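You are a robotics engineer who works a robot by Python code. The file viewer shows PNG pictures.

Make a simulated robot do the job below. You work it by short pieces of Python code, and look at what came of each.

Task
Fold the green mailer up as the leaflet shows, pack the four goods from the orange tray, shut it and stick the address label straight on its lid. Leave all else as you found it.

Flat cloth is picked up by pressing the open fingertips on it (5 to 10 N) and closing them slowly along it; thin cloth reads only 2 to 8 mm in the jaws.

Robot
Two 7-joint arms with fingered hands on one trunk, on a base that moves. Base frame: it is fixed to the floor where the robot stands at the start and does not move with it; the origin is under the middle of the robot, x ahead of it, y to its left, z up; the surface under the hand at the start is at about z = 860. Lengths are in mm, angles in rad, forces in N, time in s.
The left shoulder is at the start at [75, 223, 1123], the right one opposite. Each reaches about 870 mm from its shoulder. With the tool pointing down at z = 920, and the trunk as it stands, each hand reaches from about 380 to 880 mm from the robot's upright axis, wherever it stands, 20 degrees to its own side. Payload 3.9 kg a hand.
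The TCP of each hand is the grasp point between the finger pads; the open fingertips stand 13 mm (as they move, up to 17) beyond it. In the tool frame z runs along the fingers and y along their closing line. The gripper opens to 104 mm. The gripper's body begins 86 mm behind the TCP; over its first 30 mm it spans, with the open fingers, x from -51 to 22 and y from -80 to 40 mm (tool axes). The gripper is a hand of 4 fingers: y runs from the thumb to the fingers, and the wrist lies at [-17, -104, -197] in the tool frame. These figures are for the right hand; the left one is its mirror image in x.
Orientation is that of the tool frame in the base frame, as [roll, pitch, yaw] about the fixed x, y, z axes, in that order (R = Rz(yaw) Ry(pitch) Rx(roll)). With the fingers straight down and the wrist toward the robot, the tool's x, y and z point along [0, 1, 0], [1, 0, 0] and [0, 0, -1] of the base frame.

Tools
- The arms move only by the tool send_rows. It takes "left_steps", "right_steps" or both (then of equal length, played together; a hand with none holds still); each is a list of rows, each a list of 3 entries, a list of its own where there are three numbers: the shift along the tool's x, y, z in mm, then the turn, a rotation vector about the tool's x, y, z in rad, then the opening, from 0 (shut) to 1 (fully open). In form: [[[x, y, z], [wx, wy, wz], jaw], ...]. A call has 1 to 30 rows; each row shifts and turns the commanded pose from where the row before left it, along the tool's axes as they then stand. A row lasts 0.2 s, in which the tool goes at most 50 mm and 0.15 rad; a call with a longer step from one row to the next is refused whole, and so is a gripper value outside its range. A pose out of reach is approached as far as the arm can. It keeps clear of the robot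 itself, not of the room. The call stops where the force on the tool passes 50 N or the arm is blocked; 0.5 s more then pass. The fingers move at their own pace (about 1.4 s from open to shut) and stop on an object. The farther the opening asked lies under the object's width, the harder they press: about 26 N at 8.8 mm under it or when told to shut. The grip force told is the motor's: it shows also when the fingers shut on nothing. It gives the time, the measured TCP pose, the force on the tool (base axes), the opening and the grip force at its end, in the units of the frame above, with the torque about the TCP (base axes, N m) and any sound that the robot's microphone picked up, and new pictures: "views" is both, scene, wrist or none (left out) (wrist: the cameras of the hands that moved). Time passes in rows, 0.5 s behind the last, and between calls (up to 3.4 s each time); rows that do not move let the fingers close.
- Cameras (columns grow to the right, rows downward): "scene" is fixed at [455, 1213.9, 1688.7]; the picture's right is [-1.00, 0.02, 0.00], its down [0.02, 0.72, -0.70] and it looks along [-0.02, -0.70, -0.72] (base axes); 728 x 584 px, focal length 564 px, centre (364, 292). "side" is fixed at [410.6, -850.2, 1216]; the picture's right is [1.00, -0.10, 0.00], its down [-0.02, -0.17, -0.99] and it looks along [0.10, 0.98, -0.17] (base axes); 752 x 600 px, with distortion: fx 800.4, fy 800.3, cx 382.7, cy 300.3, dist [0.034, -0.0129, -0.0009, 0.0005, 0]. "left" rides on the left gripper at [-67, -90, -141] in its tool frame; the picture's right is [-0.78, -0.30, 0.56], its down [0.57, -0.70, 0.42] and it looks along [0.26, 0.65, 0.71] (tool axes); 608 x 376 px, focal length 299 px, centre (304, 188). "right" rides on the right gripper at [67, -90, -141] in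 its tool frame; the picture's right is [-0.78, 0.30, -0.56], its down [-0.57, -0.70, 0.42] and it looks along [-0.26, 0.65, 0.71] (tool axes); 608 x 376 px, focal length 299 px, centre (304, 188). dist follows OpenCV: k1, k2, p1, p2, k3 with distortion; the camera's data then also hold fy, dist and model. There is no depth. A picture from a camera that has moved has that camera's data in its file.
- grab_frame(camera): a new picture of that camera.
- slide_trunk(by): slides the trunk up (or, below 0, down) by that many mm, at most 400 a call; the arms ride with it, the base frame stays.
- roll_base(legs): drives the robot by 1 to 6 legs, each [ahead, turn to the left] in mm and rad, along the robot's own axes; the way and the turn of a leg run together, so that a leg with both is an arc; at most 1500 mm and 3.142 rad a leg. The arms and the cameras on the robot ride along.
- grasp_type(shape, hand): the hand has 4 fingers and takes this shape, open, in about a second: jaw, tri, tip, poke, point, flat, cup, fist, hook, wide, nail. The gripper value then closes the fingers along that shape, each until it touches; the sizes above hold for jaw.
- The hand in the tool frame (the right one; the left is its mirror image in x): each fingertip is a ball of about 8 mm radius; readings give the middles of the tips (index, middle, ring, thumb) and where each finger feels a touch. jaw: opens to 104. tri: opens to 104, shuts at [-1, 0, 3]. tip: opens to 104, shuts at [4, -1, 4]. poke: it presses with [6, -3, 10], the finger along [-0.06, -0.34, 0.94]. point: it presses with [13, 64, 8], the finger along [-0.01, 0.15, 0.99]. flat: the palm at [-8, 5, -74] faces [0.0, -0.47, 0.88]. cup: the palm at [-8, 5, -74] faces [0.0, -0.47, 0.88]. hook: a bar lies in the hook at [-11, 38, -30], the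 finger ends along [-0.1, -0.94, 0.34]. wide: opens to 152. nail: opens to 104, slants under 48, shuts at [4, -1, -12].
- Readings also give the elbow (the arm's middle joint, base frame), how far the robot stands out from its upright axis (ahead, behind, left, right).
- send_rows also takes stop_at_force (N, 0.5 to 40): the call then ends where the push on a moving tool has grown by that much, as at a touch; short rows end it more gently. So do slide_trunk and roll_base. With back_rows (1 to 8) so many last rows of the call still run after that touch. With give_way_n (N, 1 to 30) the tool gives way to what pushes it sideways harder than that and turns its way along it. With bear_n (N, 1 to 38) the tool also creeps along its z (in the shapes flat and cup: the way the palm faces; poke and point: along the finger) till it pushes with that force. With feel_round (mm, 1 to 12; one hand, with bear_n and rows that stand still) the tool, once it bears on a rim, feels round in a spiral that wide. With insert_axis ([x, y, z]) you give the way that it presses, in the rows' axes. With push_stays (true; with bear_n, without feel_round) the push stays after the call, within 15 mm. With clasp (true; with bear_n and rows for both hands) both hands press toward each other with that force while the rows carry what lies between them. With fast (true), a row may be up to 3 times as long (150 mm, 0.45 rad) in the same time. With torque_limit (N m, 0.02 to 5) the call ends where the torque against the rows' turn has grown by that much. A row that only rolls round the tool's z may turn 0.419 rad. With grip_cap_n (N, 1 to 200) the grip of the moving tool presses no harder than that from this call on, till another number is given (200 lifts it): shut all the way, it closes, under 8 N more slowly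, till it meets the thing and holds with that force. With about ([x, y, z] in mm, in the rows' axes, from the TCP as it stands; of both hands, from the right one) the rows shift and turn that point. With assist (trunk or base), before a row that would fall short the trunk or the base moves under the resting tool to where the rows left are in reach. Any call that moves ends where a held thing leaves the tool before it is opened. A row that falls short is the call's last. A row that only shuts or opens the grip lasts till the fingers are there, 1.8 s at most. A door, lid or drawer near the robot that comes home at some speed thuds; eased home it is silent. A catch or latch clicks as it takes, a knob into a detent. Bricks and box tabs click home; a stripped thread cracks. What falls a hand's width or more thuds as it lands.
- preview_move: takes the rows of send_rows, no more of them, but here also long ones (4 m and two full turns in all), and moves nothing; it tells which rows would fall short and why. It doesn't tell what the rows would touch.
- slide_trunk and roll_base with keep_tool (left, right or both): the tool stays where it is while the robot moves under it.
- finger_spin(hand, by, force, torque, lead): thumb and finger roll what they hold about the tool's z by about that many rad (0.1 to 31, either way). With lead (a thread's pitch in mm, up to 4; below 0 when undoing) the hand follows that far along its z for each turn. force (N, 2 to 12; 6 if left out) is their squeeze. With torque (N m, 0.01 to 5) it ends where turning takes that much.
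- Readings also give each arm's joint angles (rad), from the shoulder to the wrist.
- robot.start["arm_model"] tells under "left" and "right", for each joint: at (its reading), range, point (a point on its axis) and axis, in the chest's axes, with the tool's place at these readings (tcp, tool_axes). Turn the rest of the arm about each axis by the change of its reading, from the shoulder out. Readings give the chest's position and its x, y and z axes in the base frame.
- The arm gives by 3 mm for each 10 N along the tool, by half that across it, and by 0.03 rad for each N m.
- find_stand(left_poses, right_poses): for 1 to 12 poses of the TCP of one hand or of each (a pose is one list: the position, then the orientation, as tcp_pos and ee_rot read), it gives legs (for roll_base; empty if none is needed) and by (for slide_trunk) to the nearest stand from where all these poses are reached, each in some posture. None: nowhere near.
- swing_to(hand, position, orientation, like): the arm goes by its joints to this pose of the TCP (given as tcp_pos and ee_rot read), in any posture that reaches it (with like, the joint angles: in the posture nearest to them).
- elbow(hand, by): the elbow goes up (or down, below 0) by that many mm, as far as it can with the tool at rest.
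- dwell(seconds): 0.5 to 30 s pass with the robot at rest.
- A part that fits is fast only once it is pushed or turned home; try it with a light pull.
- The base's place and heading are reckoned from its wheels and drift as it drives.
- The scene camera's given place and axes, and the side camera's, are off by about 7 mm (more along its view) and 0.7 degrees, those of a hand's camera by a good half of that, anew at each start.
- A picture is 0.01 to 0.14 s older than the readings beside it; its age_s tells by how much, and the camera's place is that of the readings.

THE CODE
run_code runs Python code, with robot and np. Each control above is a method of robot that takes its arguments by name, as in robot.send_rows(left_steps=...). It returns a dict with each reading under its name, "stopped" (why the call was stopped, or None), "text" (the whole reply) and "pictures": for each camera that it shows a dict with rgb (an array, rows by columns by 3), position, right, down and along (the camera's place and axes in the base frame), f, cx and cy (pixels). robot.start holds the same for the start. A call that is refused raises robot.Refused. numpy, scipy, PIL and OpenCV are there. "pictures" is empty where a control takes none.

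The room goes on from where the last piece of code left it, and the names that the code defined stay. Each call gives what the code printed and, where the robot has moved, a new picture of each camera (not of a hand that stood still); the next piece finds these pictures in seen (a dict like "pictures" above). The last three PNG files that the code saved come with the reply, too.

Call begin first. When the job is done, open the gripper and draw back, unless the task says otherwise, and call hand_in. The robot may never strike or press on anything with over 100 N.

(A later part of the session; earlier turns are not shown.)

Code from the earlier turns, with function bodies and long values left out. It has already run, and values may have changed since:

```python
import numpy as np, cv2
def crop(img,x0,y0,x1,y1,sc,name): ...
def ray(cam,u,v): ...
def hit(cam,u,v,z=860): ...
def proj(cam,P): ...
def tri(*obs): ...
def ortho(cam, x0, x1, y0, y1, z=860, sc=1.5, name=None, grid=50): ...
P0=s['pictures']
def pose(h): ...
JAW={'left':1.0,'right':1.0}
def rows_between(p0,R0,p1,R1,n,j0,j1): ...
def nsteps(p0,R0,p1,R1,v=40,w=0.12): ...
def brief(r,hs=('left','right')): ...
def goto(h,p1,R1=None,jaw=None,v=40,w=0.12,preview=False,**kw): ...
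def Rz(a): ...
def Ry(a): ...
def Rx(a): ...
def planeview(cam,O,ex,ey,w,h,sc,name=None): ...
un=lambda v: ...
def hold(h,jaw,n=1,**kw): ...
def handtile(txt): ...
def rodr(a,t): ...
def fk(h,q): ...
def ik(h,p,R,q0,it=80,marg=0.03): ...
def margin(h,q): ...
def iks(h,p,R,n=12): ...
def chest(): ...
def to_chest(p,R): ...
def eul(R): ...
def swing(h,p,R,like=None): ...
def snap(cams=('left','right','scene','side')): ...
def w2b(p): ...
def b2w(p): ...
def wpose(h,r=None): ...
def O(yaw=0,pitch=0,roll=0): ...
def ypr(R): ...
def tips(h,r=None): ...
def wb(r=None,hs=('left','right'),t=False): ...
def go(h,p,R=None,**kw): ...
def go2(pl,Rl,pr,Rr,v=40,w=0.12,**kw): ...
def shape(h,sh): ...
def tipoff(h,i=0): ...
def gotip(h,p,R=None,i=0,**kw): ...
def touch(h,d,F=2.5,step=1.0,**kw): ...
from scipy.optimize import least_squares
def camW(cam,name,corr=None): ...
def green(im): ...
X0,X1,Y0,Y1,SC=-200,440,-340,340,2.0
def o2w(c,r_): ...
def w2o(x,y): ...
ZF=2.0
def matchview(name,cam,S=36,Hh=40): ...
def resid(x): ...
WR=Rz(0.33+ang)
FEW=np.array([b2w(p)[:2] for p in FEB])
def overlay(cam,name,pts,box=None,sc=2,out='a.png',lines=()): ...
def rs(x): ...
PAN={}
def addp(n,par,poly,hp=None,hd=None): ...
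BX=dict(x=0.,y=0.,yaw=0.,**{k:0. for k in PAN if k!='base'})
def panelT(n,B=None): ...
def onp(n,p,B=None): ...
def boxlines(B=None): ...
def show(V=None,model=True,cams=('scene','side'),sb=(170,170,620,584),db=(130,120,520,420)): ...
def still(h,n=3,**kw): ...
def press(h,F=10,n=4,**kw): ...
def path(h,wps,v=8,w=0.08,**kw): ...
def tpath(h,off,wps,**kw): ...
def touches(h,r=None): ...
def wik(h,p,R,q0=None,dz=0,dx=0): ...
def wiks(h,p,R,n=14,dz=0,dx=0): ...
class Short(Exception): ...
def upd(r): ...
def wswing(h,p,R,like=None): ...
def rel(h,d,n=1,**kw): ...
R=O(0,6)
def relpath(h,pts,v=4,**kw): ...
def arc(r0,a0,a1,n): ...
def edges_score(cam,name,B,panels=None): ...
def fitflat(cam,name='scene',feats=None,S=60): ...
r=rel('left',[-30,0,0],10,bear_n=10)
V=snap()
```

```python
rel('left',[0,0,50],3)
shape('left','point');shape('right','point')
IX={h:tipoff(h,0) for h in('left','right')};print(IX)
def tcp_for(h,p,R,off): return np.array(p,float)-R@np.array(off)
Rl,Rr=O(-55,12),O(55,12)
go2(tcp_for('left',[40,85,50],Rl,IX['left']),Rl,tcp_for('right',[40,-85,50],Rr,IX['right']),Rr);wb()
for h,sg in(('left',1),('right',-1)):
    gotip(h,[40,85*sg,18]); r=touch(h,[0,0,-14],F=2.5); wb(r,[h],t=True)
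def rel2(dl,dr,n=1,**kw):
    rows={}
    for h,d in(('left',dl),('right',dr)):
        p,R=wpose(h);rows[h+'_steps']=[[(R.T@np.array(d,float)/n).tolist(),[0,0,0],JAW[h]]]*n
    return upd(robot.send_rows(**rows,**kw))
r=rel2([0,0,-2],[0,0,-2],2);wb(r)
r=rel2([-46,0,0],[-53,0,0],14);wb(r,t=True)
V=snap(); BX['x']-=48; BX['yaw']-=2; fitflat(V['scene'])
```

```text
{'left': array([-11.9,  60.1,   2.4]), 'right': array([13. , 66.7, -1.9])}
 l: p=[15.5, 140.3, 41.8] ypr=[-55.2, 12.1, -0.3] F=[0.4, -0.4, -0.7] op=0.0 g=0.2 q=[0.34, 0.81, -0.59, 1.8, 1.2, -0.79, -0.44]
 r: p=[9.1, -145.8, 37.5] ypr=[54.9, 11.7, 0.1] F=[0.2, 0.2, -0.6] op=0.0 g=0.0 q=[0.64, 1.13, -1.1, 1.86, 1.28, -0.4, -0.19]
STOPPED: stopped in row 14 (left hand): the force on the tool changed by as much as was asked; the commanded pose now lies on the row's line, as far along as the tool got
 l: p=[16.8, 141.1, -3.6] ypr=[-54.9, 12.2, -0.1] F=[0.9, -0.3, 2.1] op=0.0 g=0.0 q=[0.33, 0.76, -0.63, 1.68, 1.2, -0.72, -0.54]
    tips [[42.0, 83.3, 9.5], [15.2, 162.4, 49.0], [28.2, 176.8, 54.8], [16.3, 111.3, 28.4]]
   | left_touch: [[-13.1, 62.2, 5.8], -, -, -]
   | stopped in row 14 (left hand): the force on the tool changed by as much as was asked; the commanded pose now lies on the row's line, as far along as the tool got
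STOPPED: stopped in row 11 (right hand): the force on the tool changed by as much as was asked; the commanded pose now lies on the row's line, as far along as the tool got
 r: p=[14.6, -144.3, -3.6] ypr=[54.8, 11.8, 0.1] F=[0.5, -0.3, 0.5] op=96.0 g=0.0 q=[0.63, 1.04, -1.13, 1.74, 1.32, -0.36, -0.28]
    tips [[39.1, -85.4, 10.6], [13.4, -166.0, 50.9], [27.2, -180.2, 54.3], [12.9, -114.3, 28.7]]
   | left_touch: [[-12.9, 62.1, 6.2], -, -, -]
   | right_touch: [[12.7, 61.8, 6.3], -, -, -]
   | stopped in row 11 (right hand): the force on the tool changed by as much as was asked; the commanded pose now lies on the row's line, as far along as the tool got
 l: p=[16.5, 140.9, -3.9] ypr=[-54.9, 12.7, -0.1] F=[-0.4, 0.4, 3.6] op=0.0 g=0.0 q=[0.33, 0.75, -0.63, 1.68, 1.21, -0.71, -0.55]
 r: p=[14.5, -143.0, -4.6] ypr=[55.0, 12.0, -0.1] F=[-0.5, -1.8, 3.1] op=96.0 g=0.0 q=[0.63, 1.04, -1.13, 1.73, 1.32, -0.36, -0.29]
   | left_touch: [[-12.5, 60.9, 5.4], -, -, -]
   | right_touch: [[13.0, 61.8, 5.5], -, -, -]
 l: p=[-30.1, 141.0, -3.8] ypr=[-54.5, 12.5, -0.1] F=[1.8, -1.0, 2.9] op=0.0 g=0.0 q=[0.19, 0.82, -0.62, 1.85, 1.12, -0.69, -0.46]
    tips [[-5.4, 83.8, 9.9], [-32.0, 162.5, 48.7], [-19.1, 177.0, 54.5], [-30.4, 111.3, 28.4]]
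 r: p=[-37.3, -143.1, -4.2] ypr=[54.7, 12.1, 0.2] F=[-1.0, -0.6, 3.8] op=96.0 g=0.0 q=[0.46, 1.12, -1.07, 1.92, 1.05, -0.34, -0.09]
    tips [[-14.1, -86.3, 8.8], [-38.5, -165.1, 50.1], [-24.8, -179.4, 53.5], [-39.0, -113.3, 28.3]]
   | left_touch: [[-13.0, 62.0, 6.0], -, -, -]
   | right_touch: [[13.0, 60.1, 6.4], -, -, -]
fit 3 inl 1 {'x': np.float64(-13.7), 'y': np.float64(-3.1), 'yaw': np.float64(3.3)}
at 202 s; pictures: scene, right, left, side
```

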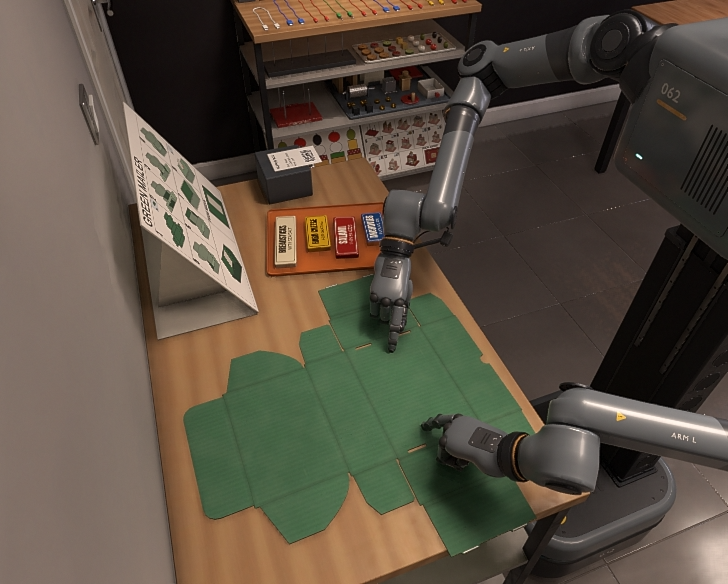

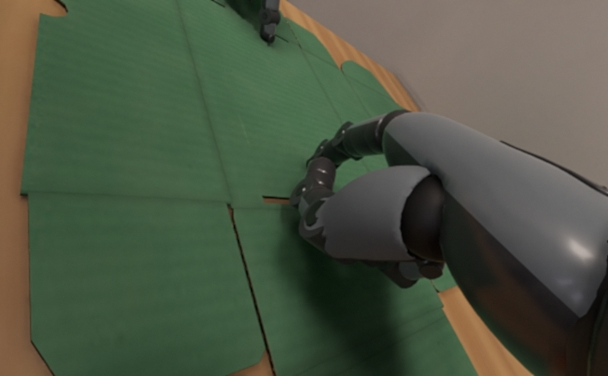

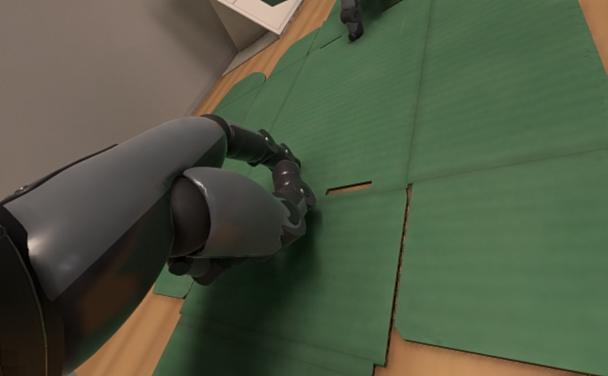

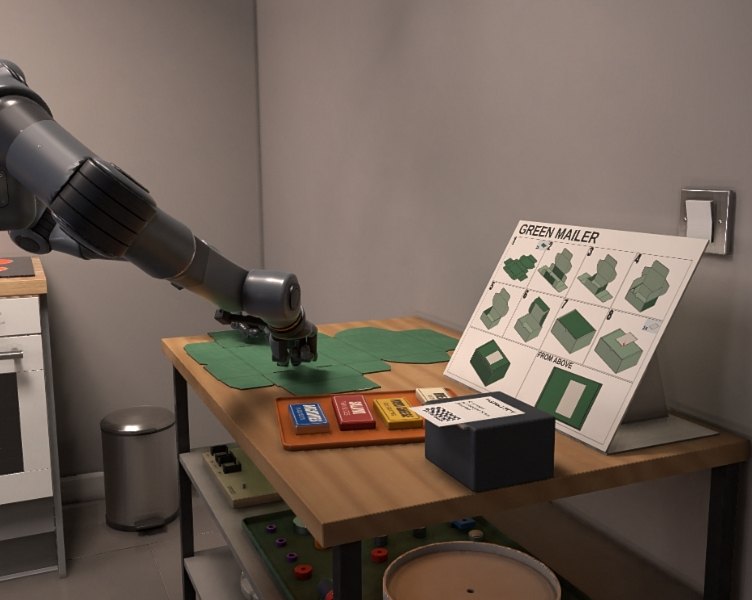

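```python
r=rel2([0,0,50],[0,0,50],3)
V=snap(); BX.update(x=-14,y=-3,yaw=1); fitflat(V['scene']); fitflat(V['scene'])
Rl,Rr=O(-30,0),O(30,0)
for h in('left','right'): IX[h]=tipoff(h,0)
pl,pr=onp('base',[95,235,50]),onp('base',[95,-235,50])
go2(tcp_for('left',pl,Rl,IX['left']),Rl,tcp_for('right',pr,Rr,IX['right']),Rr);wb(t=True)
V=show(cams=('scene',))
```

```text
fit 17 inl 17 {'x': np.float64(-11.8), 'y': np.float64(-2.8), 'yaw': np.float64(2.4)}
fit 17 inl 17 {'x': np.float64(-11.8), 'y': np.float64(-2.7), 'yaw': np.float64(2.4)}
 l: p=[27.5, 278.9, 49.5] ypr=[-30.4, -0.0, -0.1] F=[-0.0, -1.0, 0.1] op=0.0 g=0.0 q=[0.27, 0.93, -0.47, 1.78, 0.96, -0.92, -0.02]
    tips [[74.7, 236.0, 49.7], [27.1, 291.7, 104.8], [34.1, 309.5, 111.4], [44.8, 248.4, 75.7]]
 r: p=[43.7, -275.4, 50.2] ypr=[29.9, -0.0, -0.1] F=[0.9, 0.4, 0.7] op=96.0 g=0.0 q=[0.56, 1.21, -0.93, 1.78, 1.06, -0.64, 0.24]
    tips [[90.8, -232.6, 50.5], [43.4, -288.7, 107.3], [50.6, -306.9, 111.5], [60.0, -244.4, 76.9]]
at 205 s; pictures: scene, right, left, side, a.png
```

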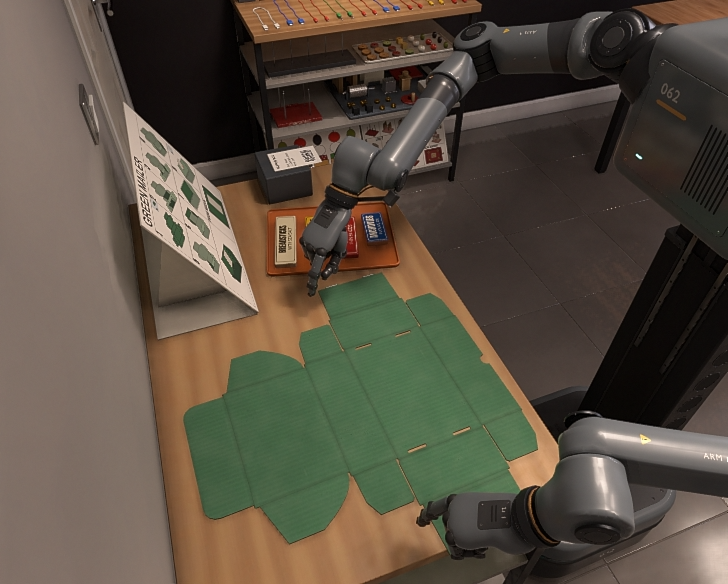

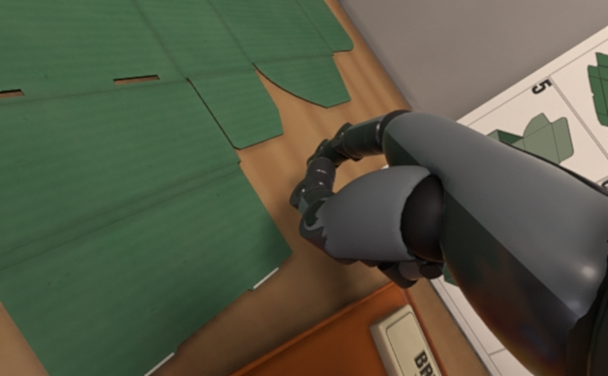

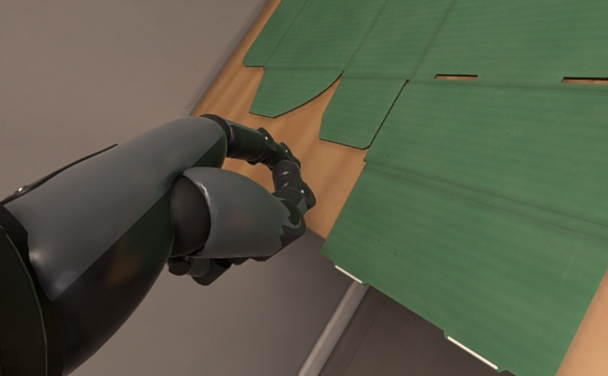

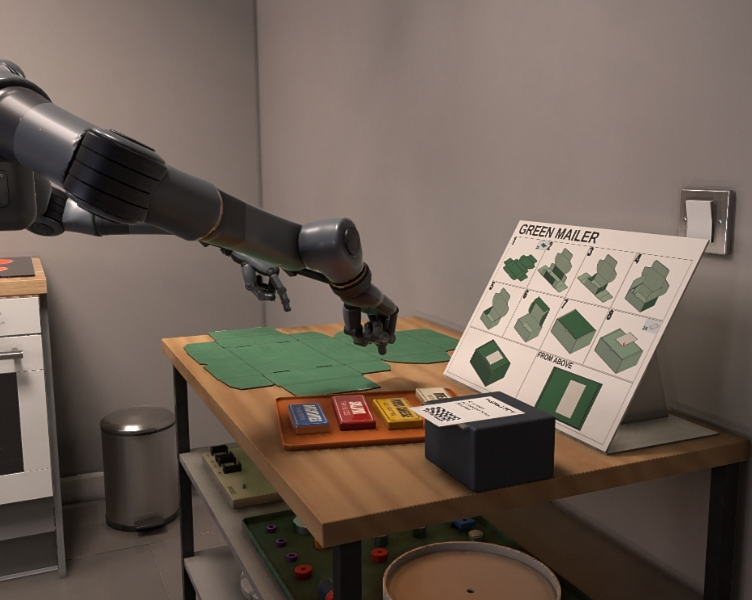

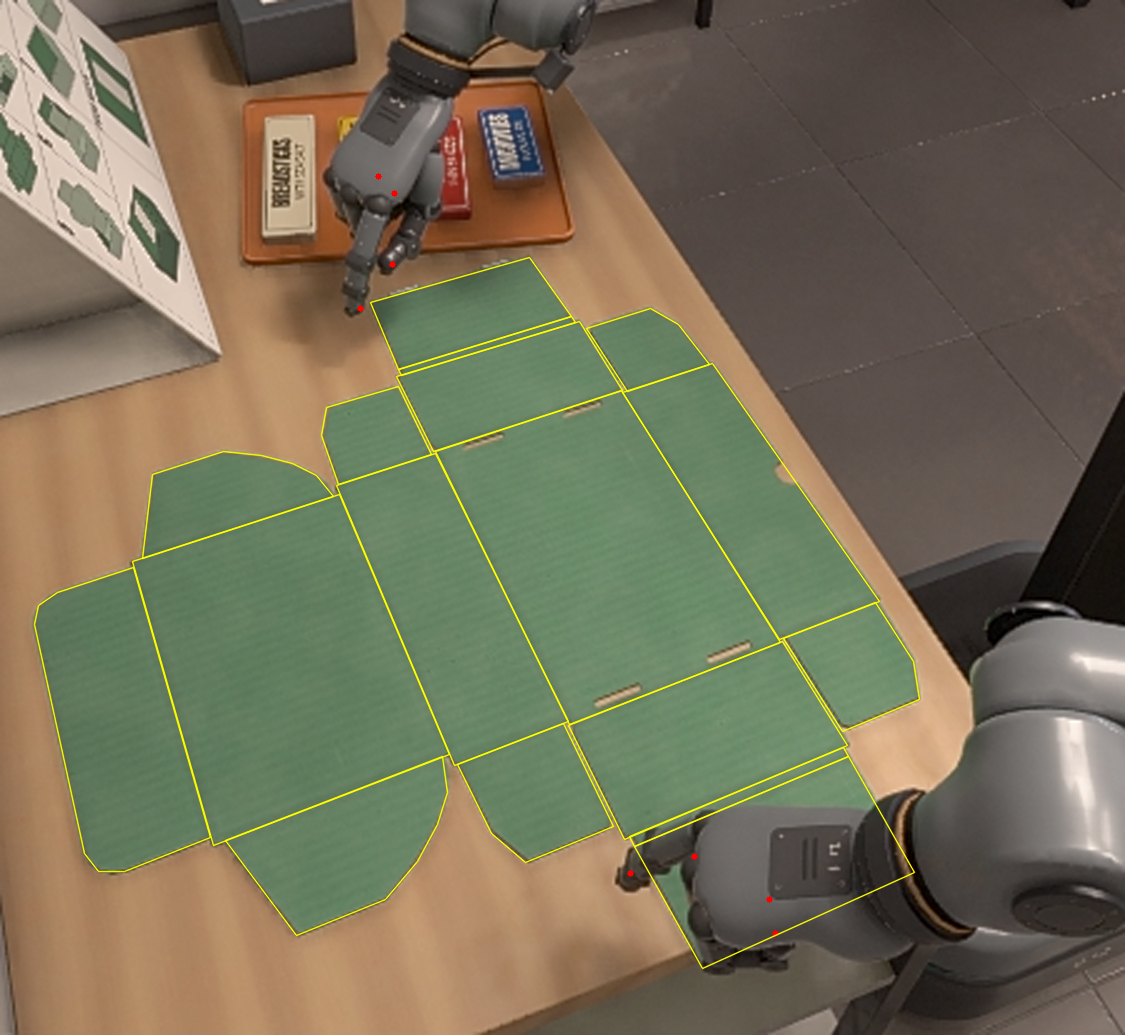

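```python
IX={'left':np.array([-12.6,63.2,0.]),'right':np.array([12.6,63.2,0.])}
def tp(h,p,R=None,off=None,**kw):
    R=wpose(h)[1] if R is None else R
    return go(h,np.array(p,float)-R@(IX[h] if off is None else np.array(off)),R,**kw)
def tipw(h,off=None):
    p,R=wpose(h);return p+R@(IX[h] if off is None else np.array(off))
p=onp('base',[92,-205,0])
tp('right',[p[0],p[1],40],O(15,0)); tp('right',[p[0],p[1],16])
r=touch('right',[0,0,-14],F=2); print(tipw('right'))
r=rel('right',[0,30,0.3],10); wb(r,['right']); print(tipw('right'))
r=rel('right',[0,-10,30],3)
V=snap(); BX['y']+=20; fitflat(V['scene']);fitflat(V['scene'])
```

```text
[  87.92616455 -203.47187927    8.50285454]
 r: p=[31.8, -201.9, 6.9] ypr=[14.8, 0.1, 0.1] F=[0.3, -0.8, 1.3] op=0.0 g=0.0 q=[0.45, 0.95, -0.93, 1.78, 0.48, -0.81, 0.81]
   | right_touch: [[13.7, 63.8, 6.0], -, -, -]
[  89.68970564 -173.51865506    7.07645544]
fit 22 inl 21 {'x': np.float64(-13.0), 'y': np.float64(14.8), 'yaw': np.float64(3.0)}
fit 22 inl 21 {'x': np.float64(-13.0), 'y': np.float64(14.8), 'yaw': np.float64(3.0)}
at 213 s; pictures: scene, right, side
```

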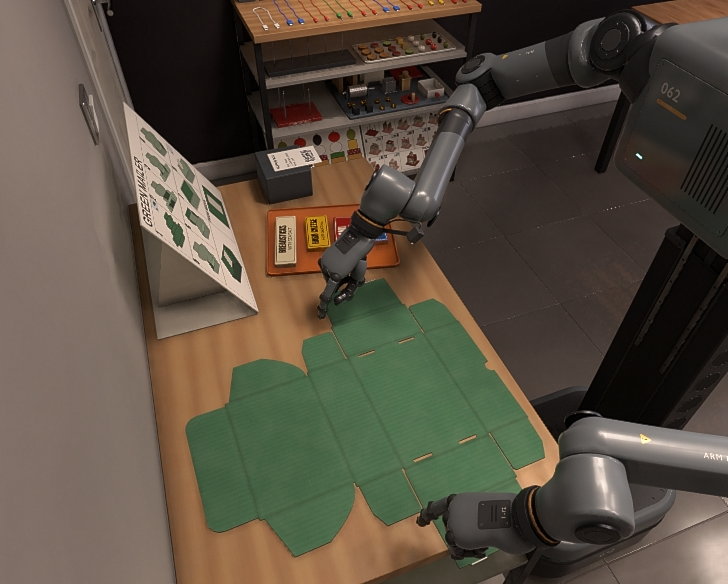

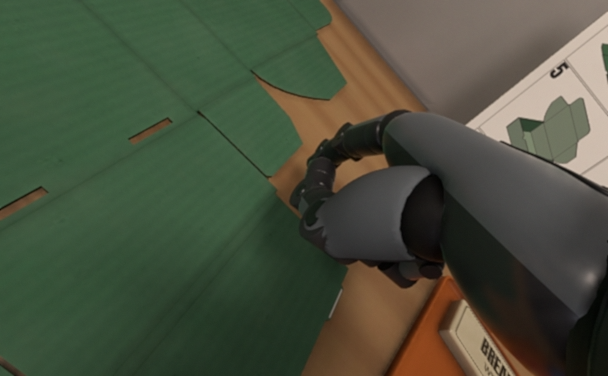

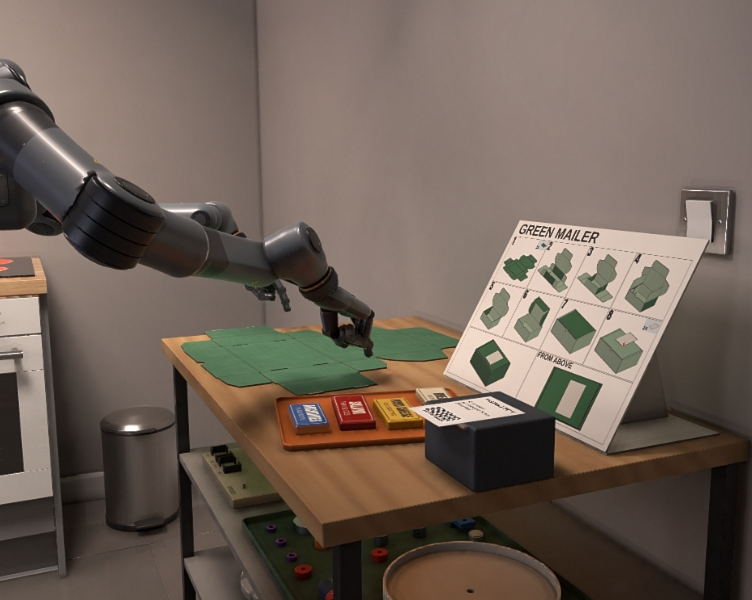

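```python
pl,pr=onp('base',[92,220,0]),onp('base',[92,-220,0])
Rl,Rr=O(-15),O(15)
go2(tcp_for('left',[pl[0],pl[1],35],Rl,IX['left']),Rl,tcp_for('right',[pr[0],pr[1],35],Rr,IX['right']),Rr)
rel2([0,0,-21],[0,0,-21],3)
for h in('left','right'):
    r=touch(h,[0,0,-12],F=1.8); print(tipw(h),r['stopped'] is not None)
a,b=tipw('left'),tipw('right')
r=rel2([a[0]-a[0],0,0],[a[0]-b[0],0,0],6)
r=rel2([21.5-a[0],0,0],[21.5-a[0],0,0],14); wb(r); print(tipw('left'),tipw('right'))
r=rel2([6,0,40],[6,0,40],3)
V=snap(); BX.update(x=-58,yaw=0); fitflat(V['scene']);fitflat(V['scene'])
```

```text
[ 68.12389098 238.2329245    5.76265561] True
[  91.77890227 -199.80116195    6.10165473] True
 l: p=[-35.3, 268.3, 6.9] ypr=[-14.8, 0.0, -0.1] F=[0.1, -0.0, 0.6] op=96.1 g=0.1 q=[0.01, 0.85, -0.46, 1.95, 0.51, -0.9, 0.4]
 r: p=[-36.8, -228.5, 5.9] ypr=[14.9, 0.1, 0.2] F=[-0.5, -0.3, 1.9] op=96.0 g=0.1 q=[0.22, 1.1, -0.85, 1.99, 0.38, -0.78, 0.87]
   | left_touch: [[-13.9, 60.1, 5.6], -, -, -]
   | right_touch: [[12.8, 61.0, 6.4], -, -, -]
[ 22.5808595  239.97426972   6.96265561] [  21.03927452 -200.07514212    6.10165473]
fit 20 inl 18 {'x': np.float64(-57.8), 'y': np.float64(18.7), 'yaw': np.float64(-0.1)}
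fit 20 inl 19 {'x': np.float64(-57.8), 'y': np.float64(18.8), 'yaw': np.float64(-0.1)}
at 226 s; pictures: scene, right, left, side
```

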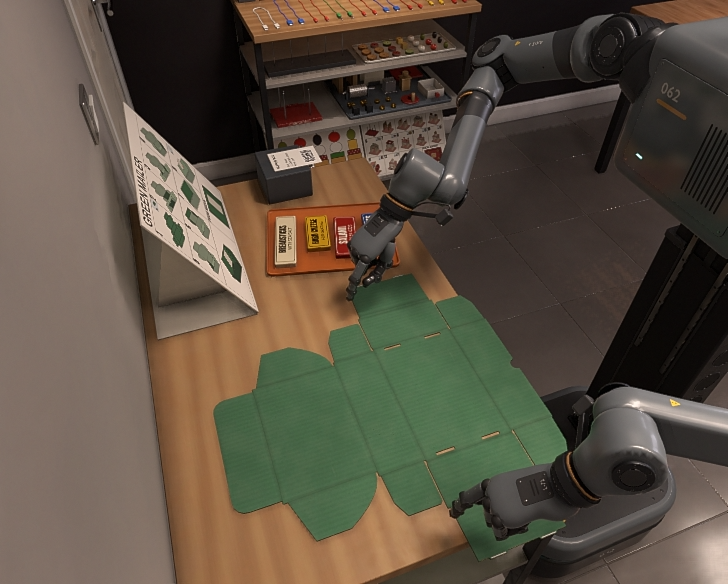

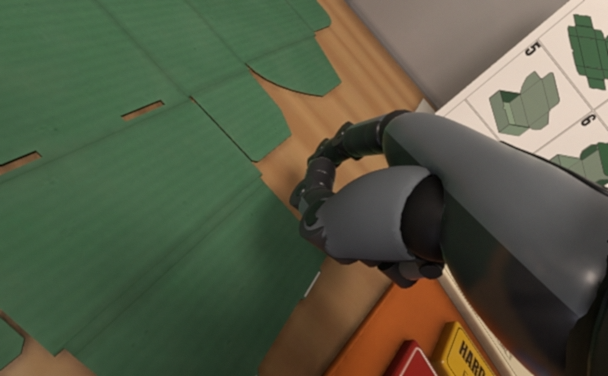

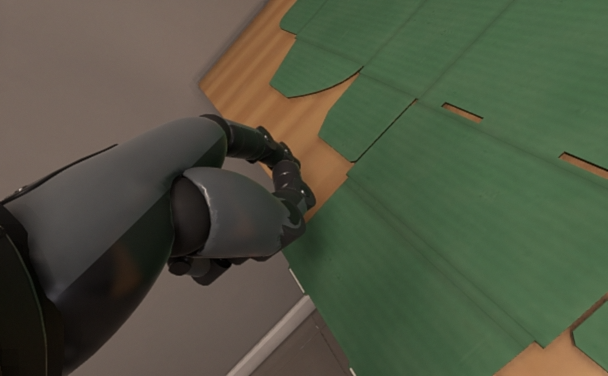

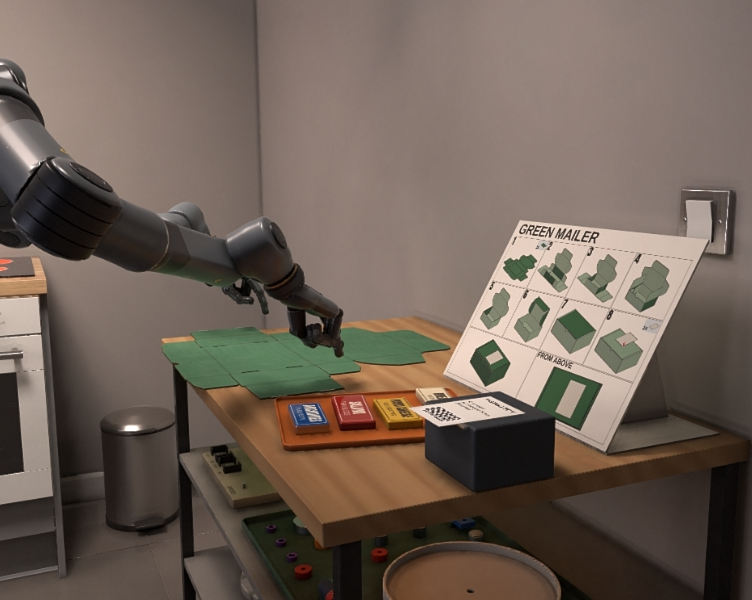

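```python
TH=np.array([0,-32.3,-12.7])
def wallpt(name,ang,rad,along,side=-1,off=9.5,B=None):
    "point beside panel 'name' set to angle ang; rad from its hinge, along its hinge; side -1: outer face"
    B=dict(BX if B is None else B);B[name]=ang;P=PAN[name]
    out=np.cross([0,0,1.],P['hd'])
    return onp(name,P['hp']+rad*out+along*np.abs(P['hd'])+[0,0,side*off],B)
print(wallpt('F',0,68,-40),wallpt('F',90,68,-40),wallpt('oL',0,60,10),wallpt('B',0,60,10))
for dz in (0,80,150):
  for yaw,pit in ((25,25),(40,25),(10,25)):
    R=O(yaw,pit);out=[]
    for p in ([-228,-30,-12],wallpt('F',90,68,-45),wallpt('F',130,68,-45)):
        q,e=wik('right',np.array(p)-R@TH,R,[0.2,0.7,-1.1,2.1,-0.2,-0.8,1.0],dz=dz);out.append((np.round(q,2).tolist(),round(e,3),round(margin('right',q),2)))
    print(dz,yaw,out[0],out[1][1:],out[2][1:])
```

```text
[-203.39908526  -20.83153666   -8.        ] [-144.89925296  -20.97161433   69.5       ] [-47.37513772 197.7954923   -8.        ] [79.71982794 28.4906793  -8.        ]
0 25 ([-0.28, 0.64, -1.01, 1.99, -1.01, -0.59, 1.33], np.float64(0.0), np.float64(0.53)) (np.float64(0.0), np.float64(0.37)) (np.float64(0.0), np.float64(0.49))
0 40 ([-0.21, 0.74, -1.01, 2.01, -0.79, -0.37, 1.12], np.float64(0.0), np.float64(0.5)) (np.float64(0.001), np.float64(0.35)) (np.float64(0.0), np.float64(0.48))
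0 10 ([-0.29, 0.54, -1.05, 1.94, -1.12, -0.85, 1.46], np.float64(0.0), np.float64(0.57)) (np.float64(0.0), np.float64(0.42)) (np.float64(0.0), np.float64(0.54))
80 25 ([-0.36, 0.46, -0.84, 1.66, -1.43, -0.34, 1.65], np.float64(0.0), np.float64(0.79)) (np.float64(0.0), np.float64(0.64)) (np.float64(0.0), np.float64(0.77))
80 40 ([-0.38, 0.44, -0.77, 1.68, -1.08, -0.04, 1.16], np.float64(0.001), np.float64(0.77)) (np.float64(0.0), np.float64(0.62)) (np.float64(0.0), np.float64(0.75))
80 10 ([-0.33, 0.42, -0.96, 1.64, -1.37, -0.68, 1.72], np.float64(0.0), np.float64(0.82)) (np.float64(0.0), np.float64(0.68)) (np.float64(0.0), np.float64(0.8))
150 25 ([-0.24, 0.42, -0.86, 1.37, -1.87, -0.35, 2.19], np.float64(0.0), np.float64(0.81)) (np.float64(0.0), np.float64(0.81)) (np.float64(0.0), np.float64(0.73))
150 40 ([-0.49, 0.05, -0.46, 1.36, -1.21, 0.3, 0.89], np.float64(0.0), np.float64(0.45)) (np.float64(0.0), np.float64(0.9)) (np.float64(0.0), np.float64(0.86))
150 10 ([-0.27, 0.33, -0.91, 1.34, -1.64, -0.61, 2.03], np.float64(0.0), np.float64(0.73)) (np.float64(0.0), np.float64(0.76)) (np.float64(0.0), np.float64(0.7))
at 226 s; pictures: none, as the robot has not moved
```

```python
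rel2([0,0,70],[0,0,70],3)
shape('left','jaw');shape('right','nail');hold('right',0.45,4)
go('left',[-48,125,70],O(-90,2.5)); go('left',[-48,125,22])
r=touch('left',[0,0,-12],F=3); r=press('left',18,6); wb(r,['left'],t=True)
R=O(15,25)
r=wswing('right',np.array([-232,-30,90])-R@TH,R,[-0.1,0.7,-1.1,2.2,-0.8,-1.0,1.4]); wb(r,['right'])
tp('right',[-232,-30,-11],R,TH,v=25); wb(hs=['right'],t=True)
V=show(cams=('side',),db=(100,250,400,440))
```

```text
l: p=[-46.8, 125.3, 12.8] ypr=[-89.8, 2.3, 0.5] F=[-2.1, 3.8, 20.7] op=94.6 g=0.1 q=[0.47, 0.77, -0.68, 1.7, 1.45, -1.16, -1.0]
    tips [[-58.7, 68.4, 11.9], [-35.7, 64.7, 12.2], [-11.3, 65.7, 15.1], [-46.8, 186.1, 9.8]]
   | left_mean force: [-1.49, 0.91, 14.98]
   | left_touch: [-, [9.3, 63.3, 11.9], -, [-3.3, -66.9, 7.1]]
   | right_mean force: [0.0, 0.0, 0.19]
 r: p=[-198.6, -19.6, 92.9] ypr=[15.0, 25.0, -0.2] F=[-0.0, -0.1, 0.7] op=46.4 g=0.2 q=[-0.08, 0.74, -1.21, 2.3, -0.84, -1.11, 1.29]
   | left_touch: [-, [9.6, 64.6, 10.8], -, [-3.8, -68.2, 7.5]]
 r: p=[-199.0, -22.2, -9.7] ypr=[15.0, 25.1, -0.2] F=[-0.0, 0.6, 0.1] op=46.4 g=0.0 q=[-0.1, 0.7, -1.22, 1.98, -1.03, -0.92, 1.57]
    tips [[-179.8, -6.9, 14.3], [-217.6, -38.7, 29.8], [-219.8, -58.7, 35.9], [-233.2, -30.7, -11.5]]
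   | left_touch: [-, [8.8, 63.2, 12.2], -, [-4.0, -67.9, 7.1]]
at 245 s; pictures: scene, right, left, side, b.png
```

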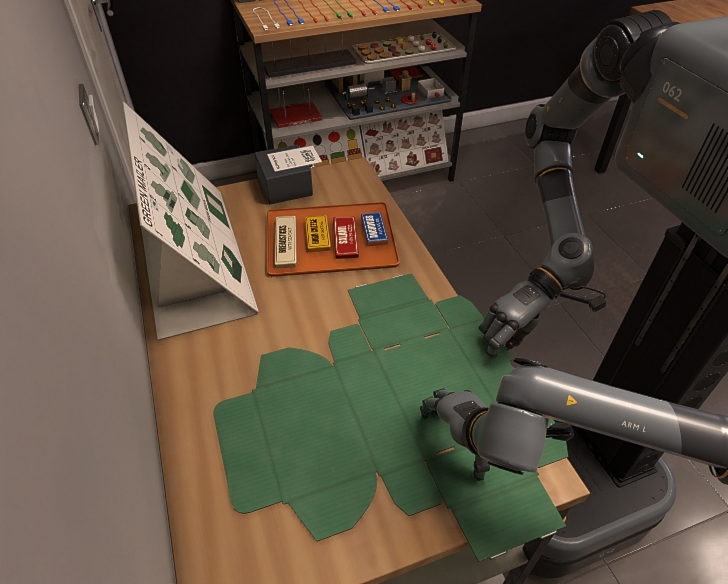

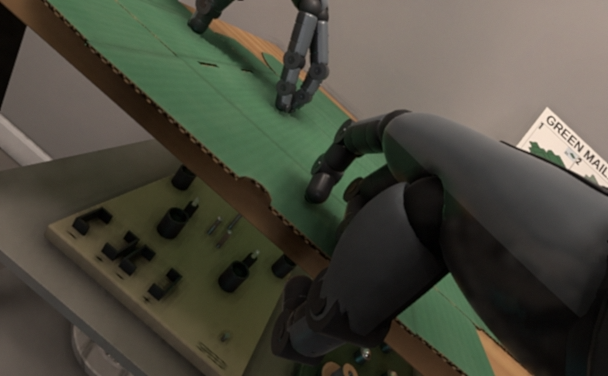

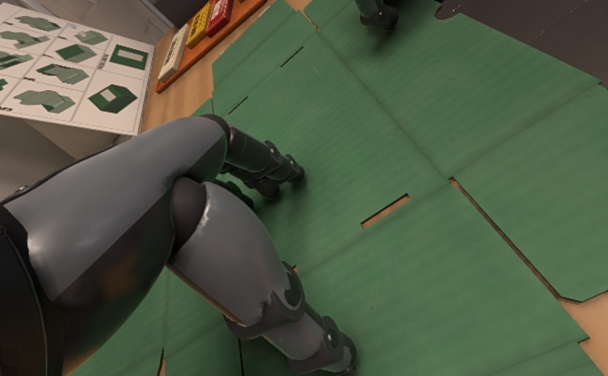

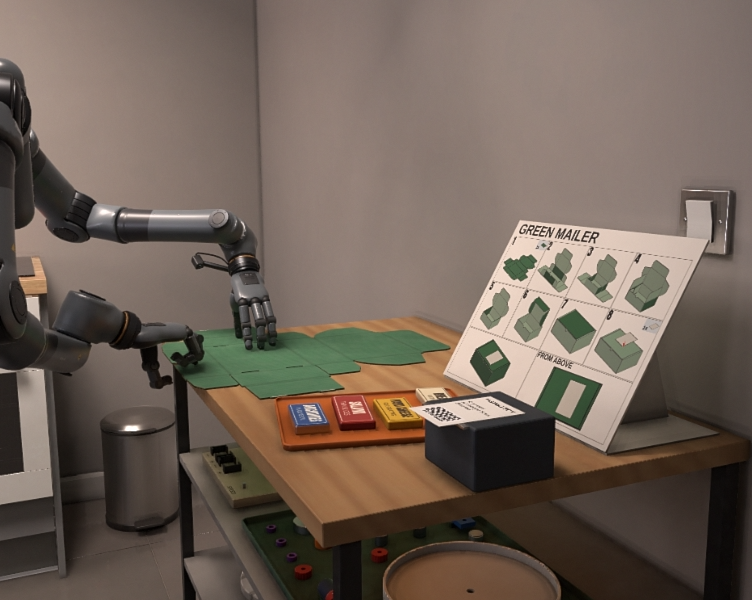

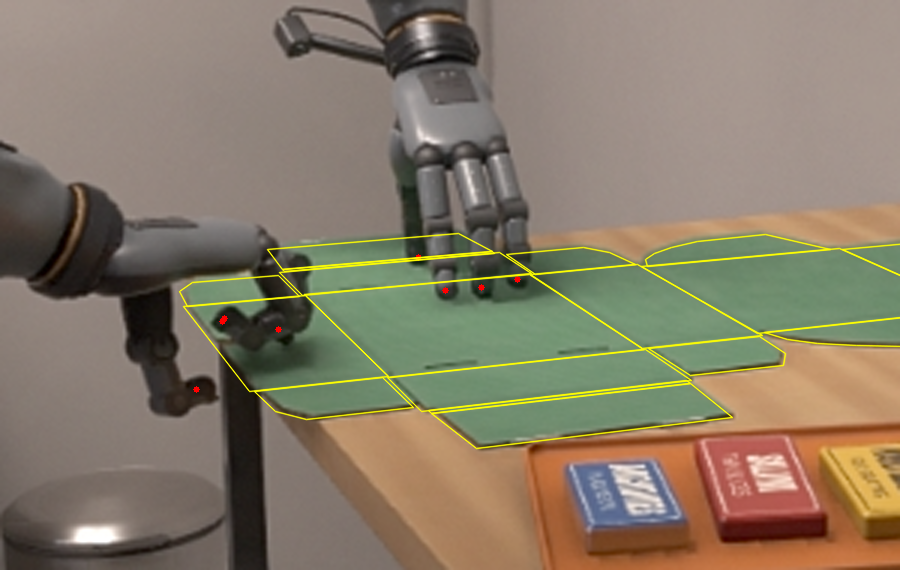

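```python
def meanF(h,t=1.5):
    r=upd(robot.dwell(seconds=t));return WR.T@np.array(r[h+'_mean force'])
r=tpath('right',TH,[([-206,-30,-11],None)],v=4,stop_at_force=3); wb(r,['right']); F0=meanF('right',2);print(F0)
AL=-30-BX['y']
def sweep(h,off,name,angs,rad,along,R=None,log=True,da=4,v=6,o=9.5,side=-1,t=1.5):
    a_prev=angs[0]
    for a in angs[1:]:
        n=max(1,int(np.ceil(abs(a-a_prev)/da)))
        r=tpath(h,off,[(wallpt(name,x,rad,along,side,o),R) for x in np.linspace(a_prev,a,n+1)[1:]],v=v)
        a_prev=a
        if log:
            F=meanF(h,t);nrm=wallpt(name,a,rad,along,side,1)-wallpt(name,a,rad,along,side,0)
            print(a,'F',np.round(F,2),'normal',round(F@nrm,2),'M',round(F@nrm*rad/1000,3),np.round(tipw(h,off),1),touches(h))
        if r['stopped']: wb(r);break
sweep('right',TH,'F',[0,5,10,20,30,45,60],70,AL)
BX['F']=60
V=show(cams=('side','scene'),db=(100,250,400,440))
```

```text
r: p=[-172.0, -21.6, -9.4] ypr=[15.0, 25.0, -0.1] F=[0.3, 0.1, -0.5] op=46.4 g=0.0 q=[-0.04, 0.68, -1.2, 1.95, -0.95, -0.91, 1.54]
   | left_touch: [-, [8.8, 63.1, 11.5], -, [-3.3, -68.4, 6.7]]
[ 0.05687733  0.01284405 -0.11      ]
5 F [ 0.6   0.21 -1.38] normal 1.32 M 0.093 [-206.1  -29.1   -3. ] [None, None, None, [-206.4, -28.9, 5.7]]
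10 F [-0.29 -0.15 -2.74] normal 2.75 M 0.192 [-204.7  -28.9    5. ] [None, None, None, [-204.0, -28.5, 12.9]]
20 F [ 0.12  0.21 -3.95] normal 3.67 M 0.257 [-205.   -30.2   15.9] [None, None, None, [-202.8, -30.1, 22.8]]
30 F [-0.58 -0.42 -4.4 ] normal 4.1 M 0.287 [-199.6  -31.1   28.1] [None, None, None, [-196.0, -29.9, 34.7]]
45 F [-1.2  -1.24 -4.35] normal 3.92 M 0.274 [-191.8  -28.1   45.4] [None, None, None, [-186.5, -26.6, 51.9]]
60 F [-1.84  0.08 -3.32] normal 3.25 M 0.228 [-179.1  -30.8   58.2] [None, None, None, [-173.5, -30.9, 61.7]]
at 267 s; pictures: scene, right, side, a.png, b.png
```

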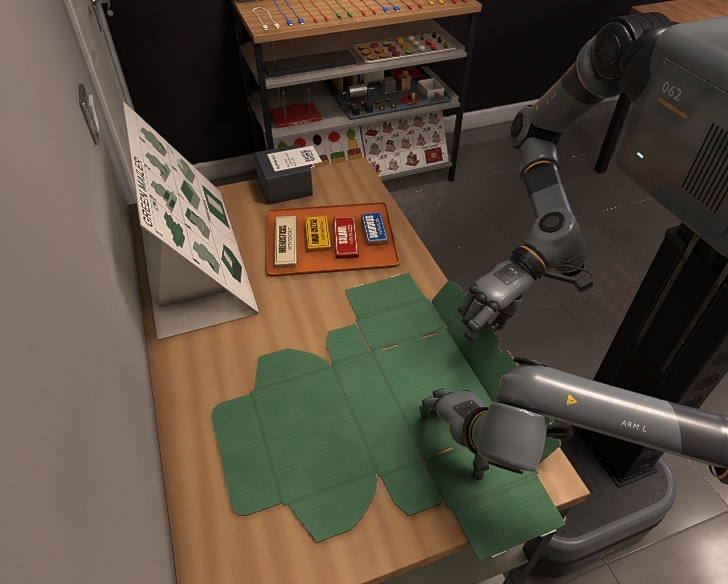

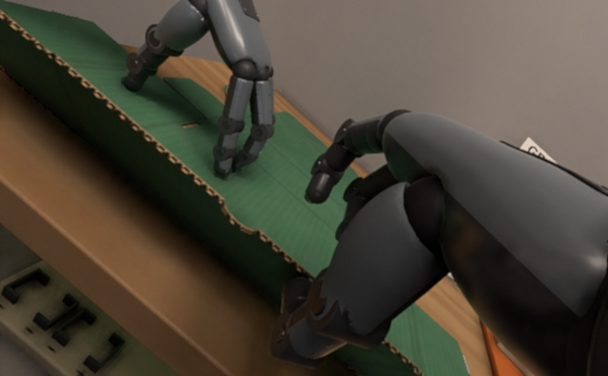

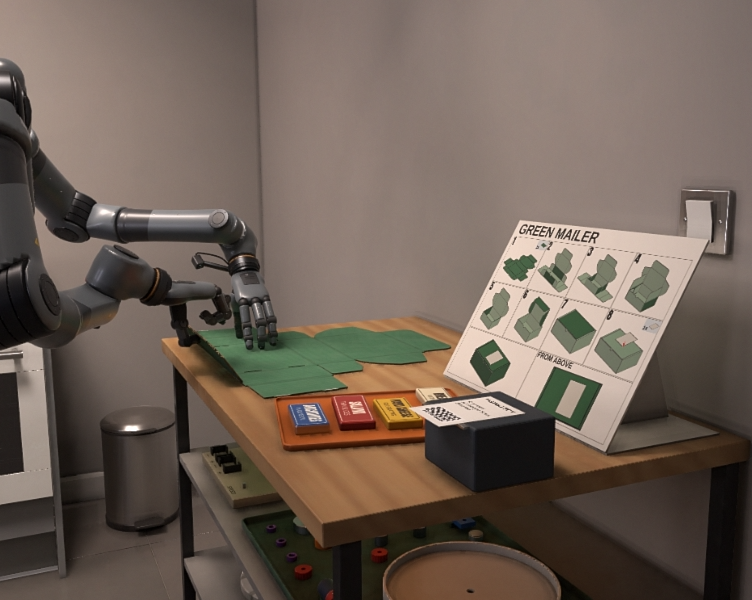

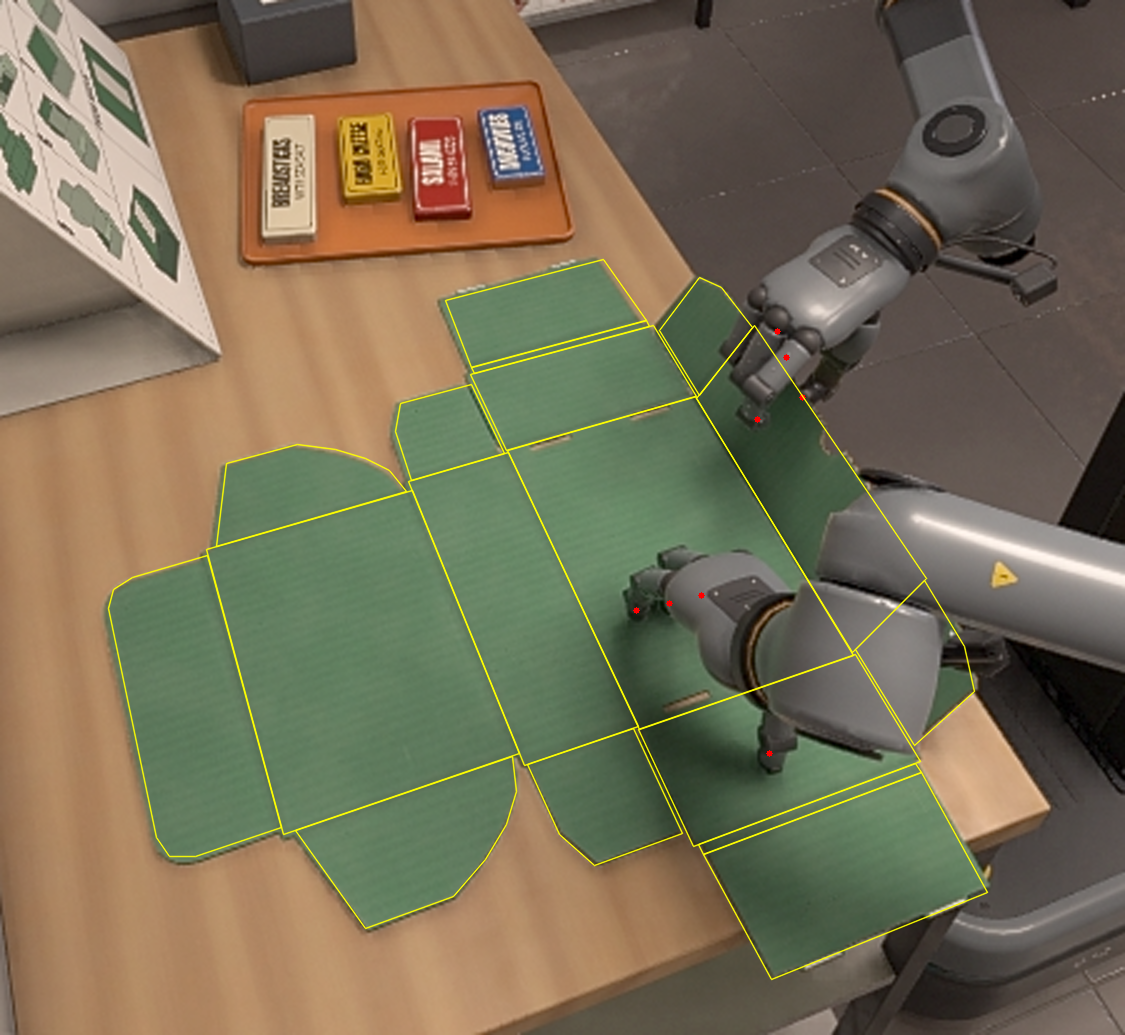

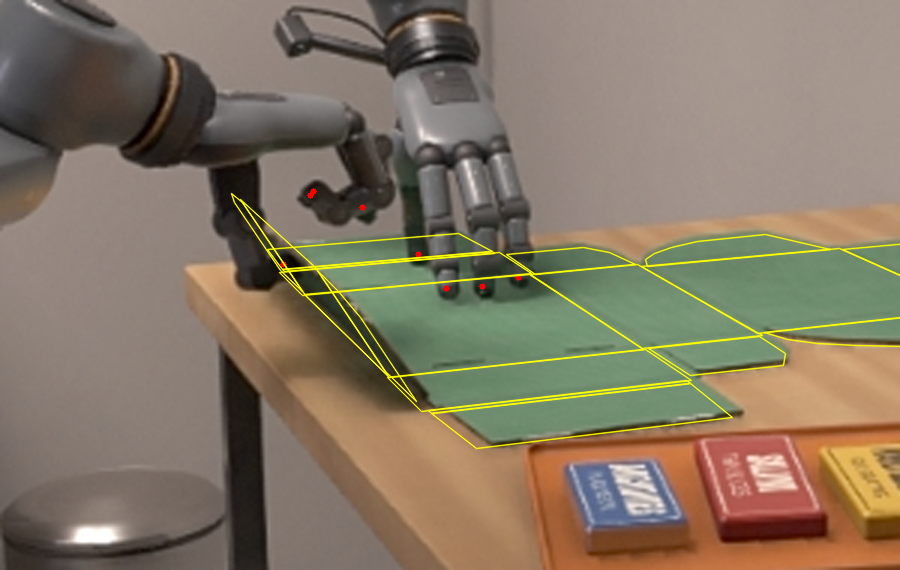

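```python
fitflat(V['scene'],feats=[0,1,2,3,7,8,11,12,13,14,15,16,17,18,19,20,21,22])
AL=-30-BX['y']
sweep('right',TH,'F',[60,80,95,85,75,65,55,45],68,AL)
V=snap()
def fitang(V,names,cams=('scene',),rng_=None):
    pass
BX['F']=65
V=show(V,cams=('side','scene'),db=(100,250,400,440))
```

```text
fit 17 inl 17 {'x': np.float64(-55.4), 'y': np.float64(16.9), 'yaw': np.float64(0.6)}
80 F [-3.44 -1.14 -2.1 ] normal 3.76 M 0.256 [-154.9  -32.6   65.6] [None, None, None, [-143.7, -33.3, 61.2]]
95 F [-2.92  0.24 -0.3 ] normal 2.88 M 0.196 [-135.5  -28.4   72.1] [None, None, None, [-125.4, -31.2, 67.6]]
85 F [-1.43 -0.6  -0.14] normal 1.44 M 0.098 [-147.9  -33.4   67.2] [None, None, None, [-138.2, -36.2, 62.0]]
75 F [-0.83 -0.09 -0.05] normal 0.81 M 0.055 [-159.8  -28.8   64.5] [None, None, None, [-152.0, -27.1, 67.5]]
65 F [ 0.23 -0.09  0.22] normal -0.3 M -0.021 [-169.3  -30.5   60.2] None
55 F [ 0.09 -0.02  0.21] normal -0.19 M -0.013 [-179.1  -31.6   50.1] None
45 F [ 0.01  0.08 -0.07] normal 0.04 M 0.003 [-186.4  -32.1   42.1] None
at 289 s; pictures: scene, right, side, a.png, b.png
```

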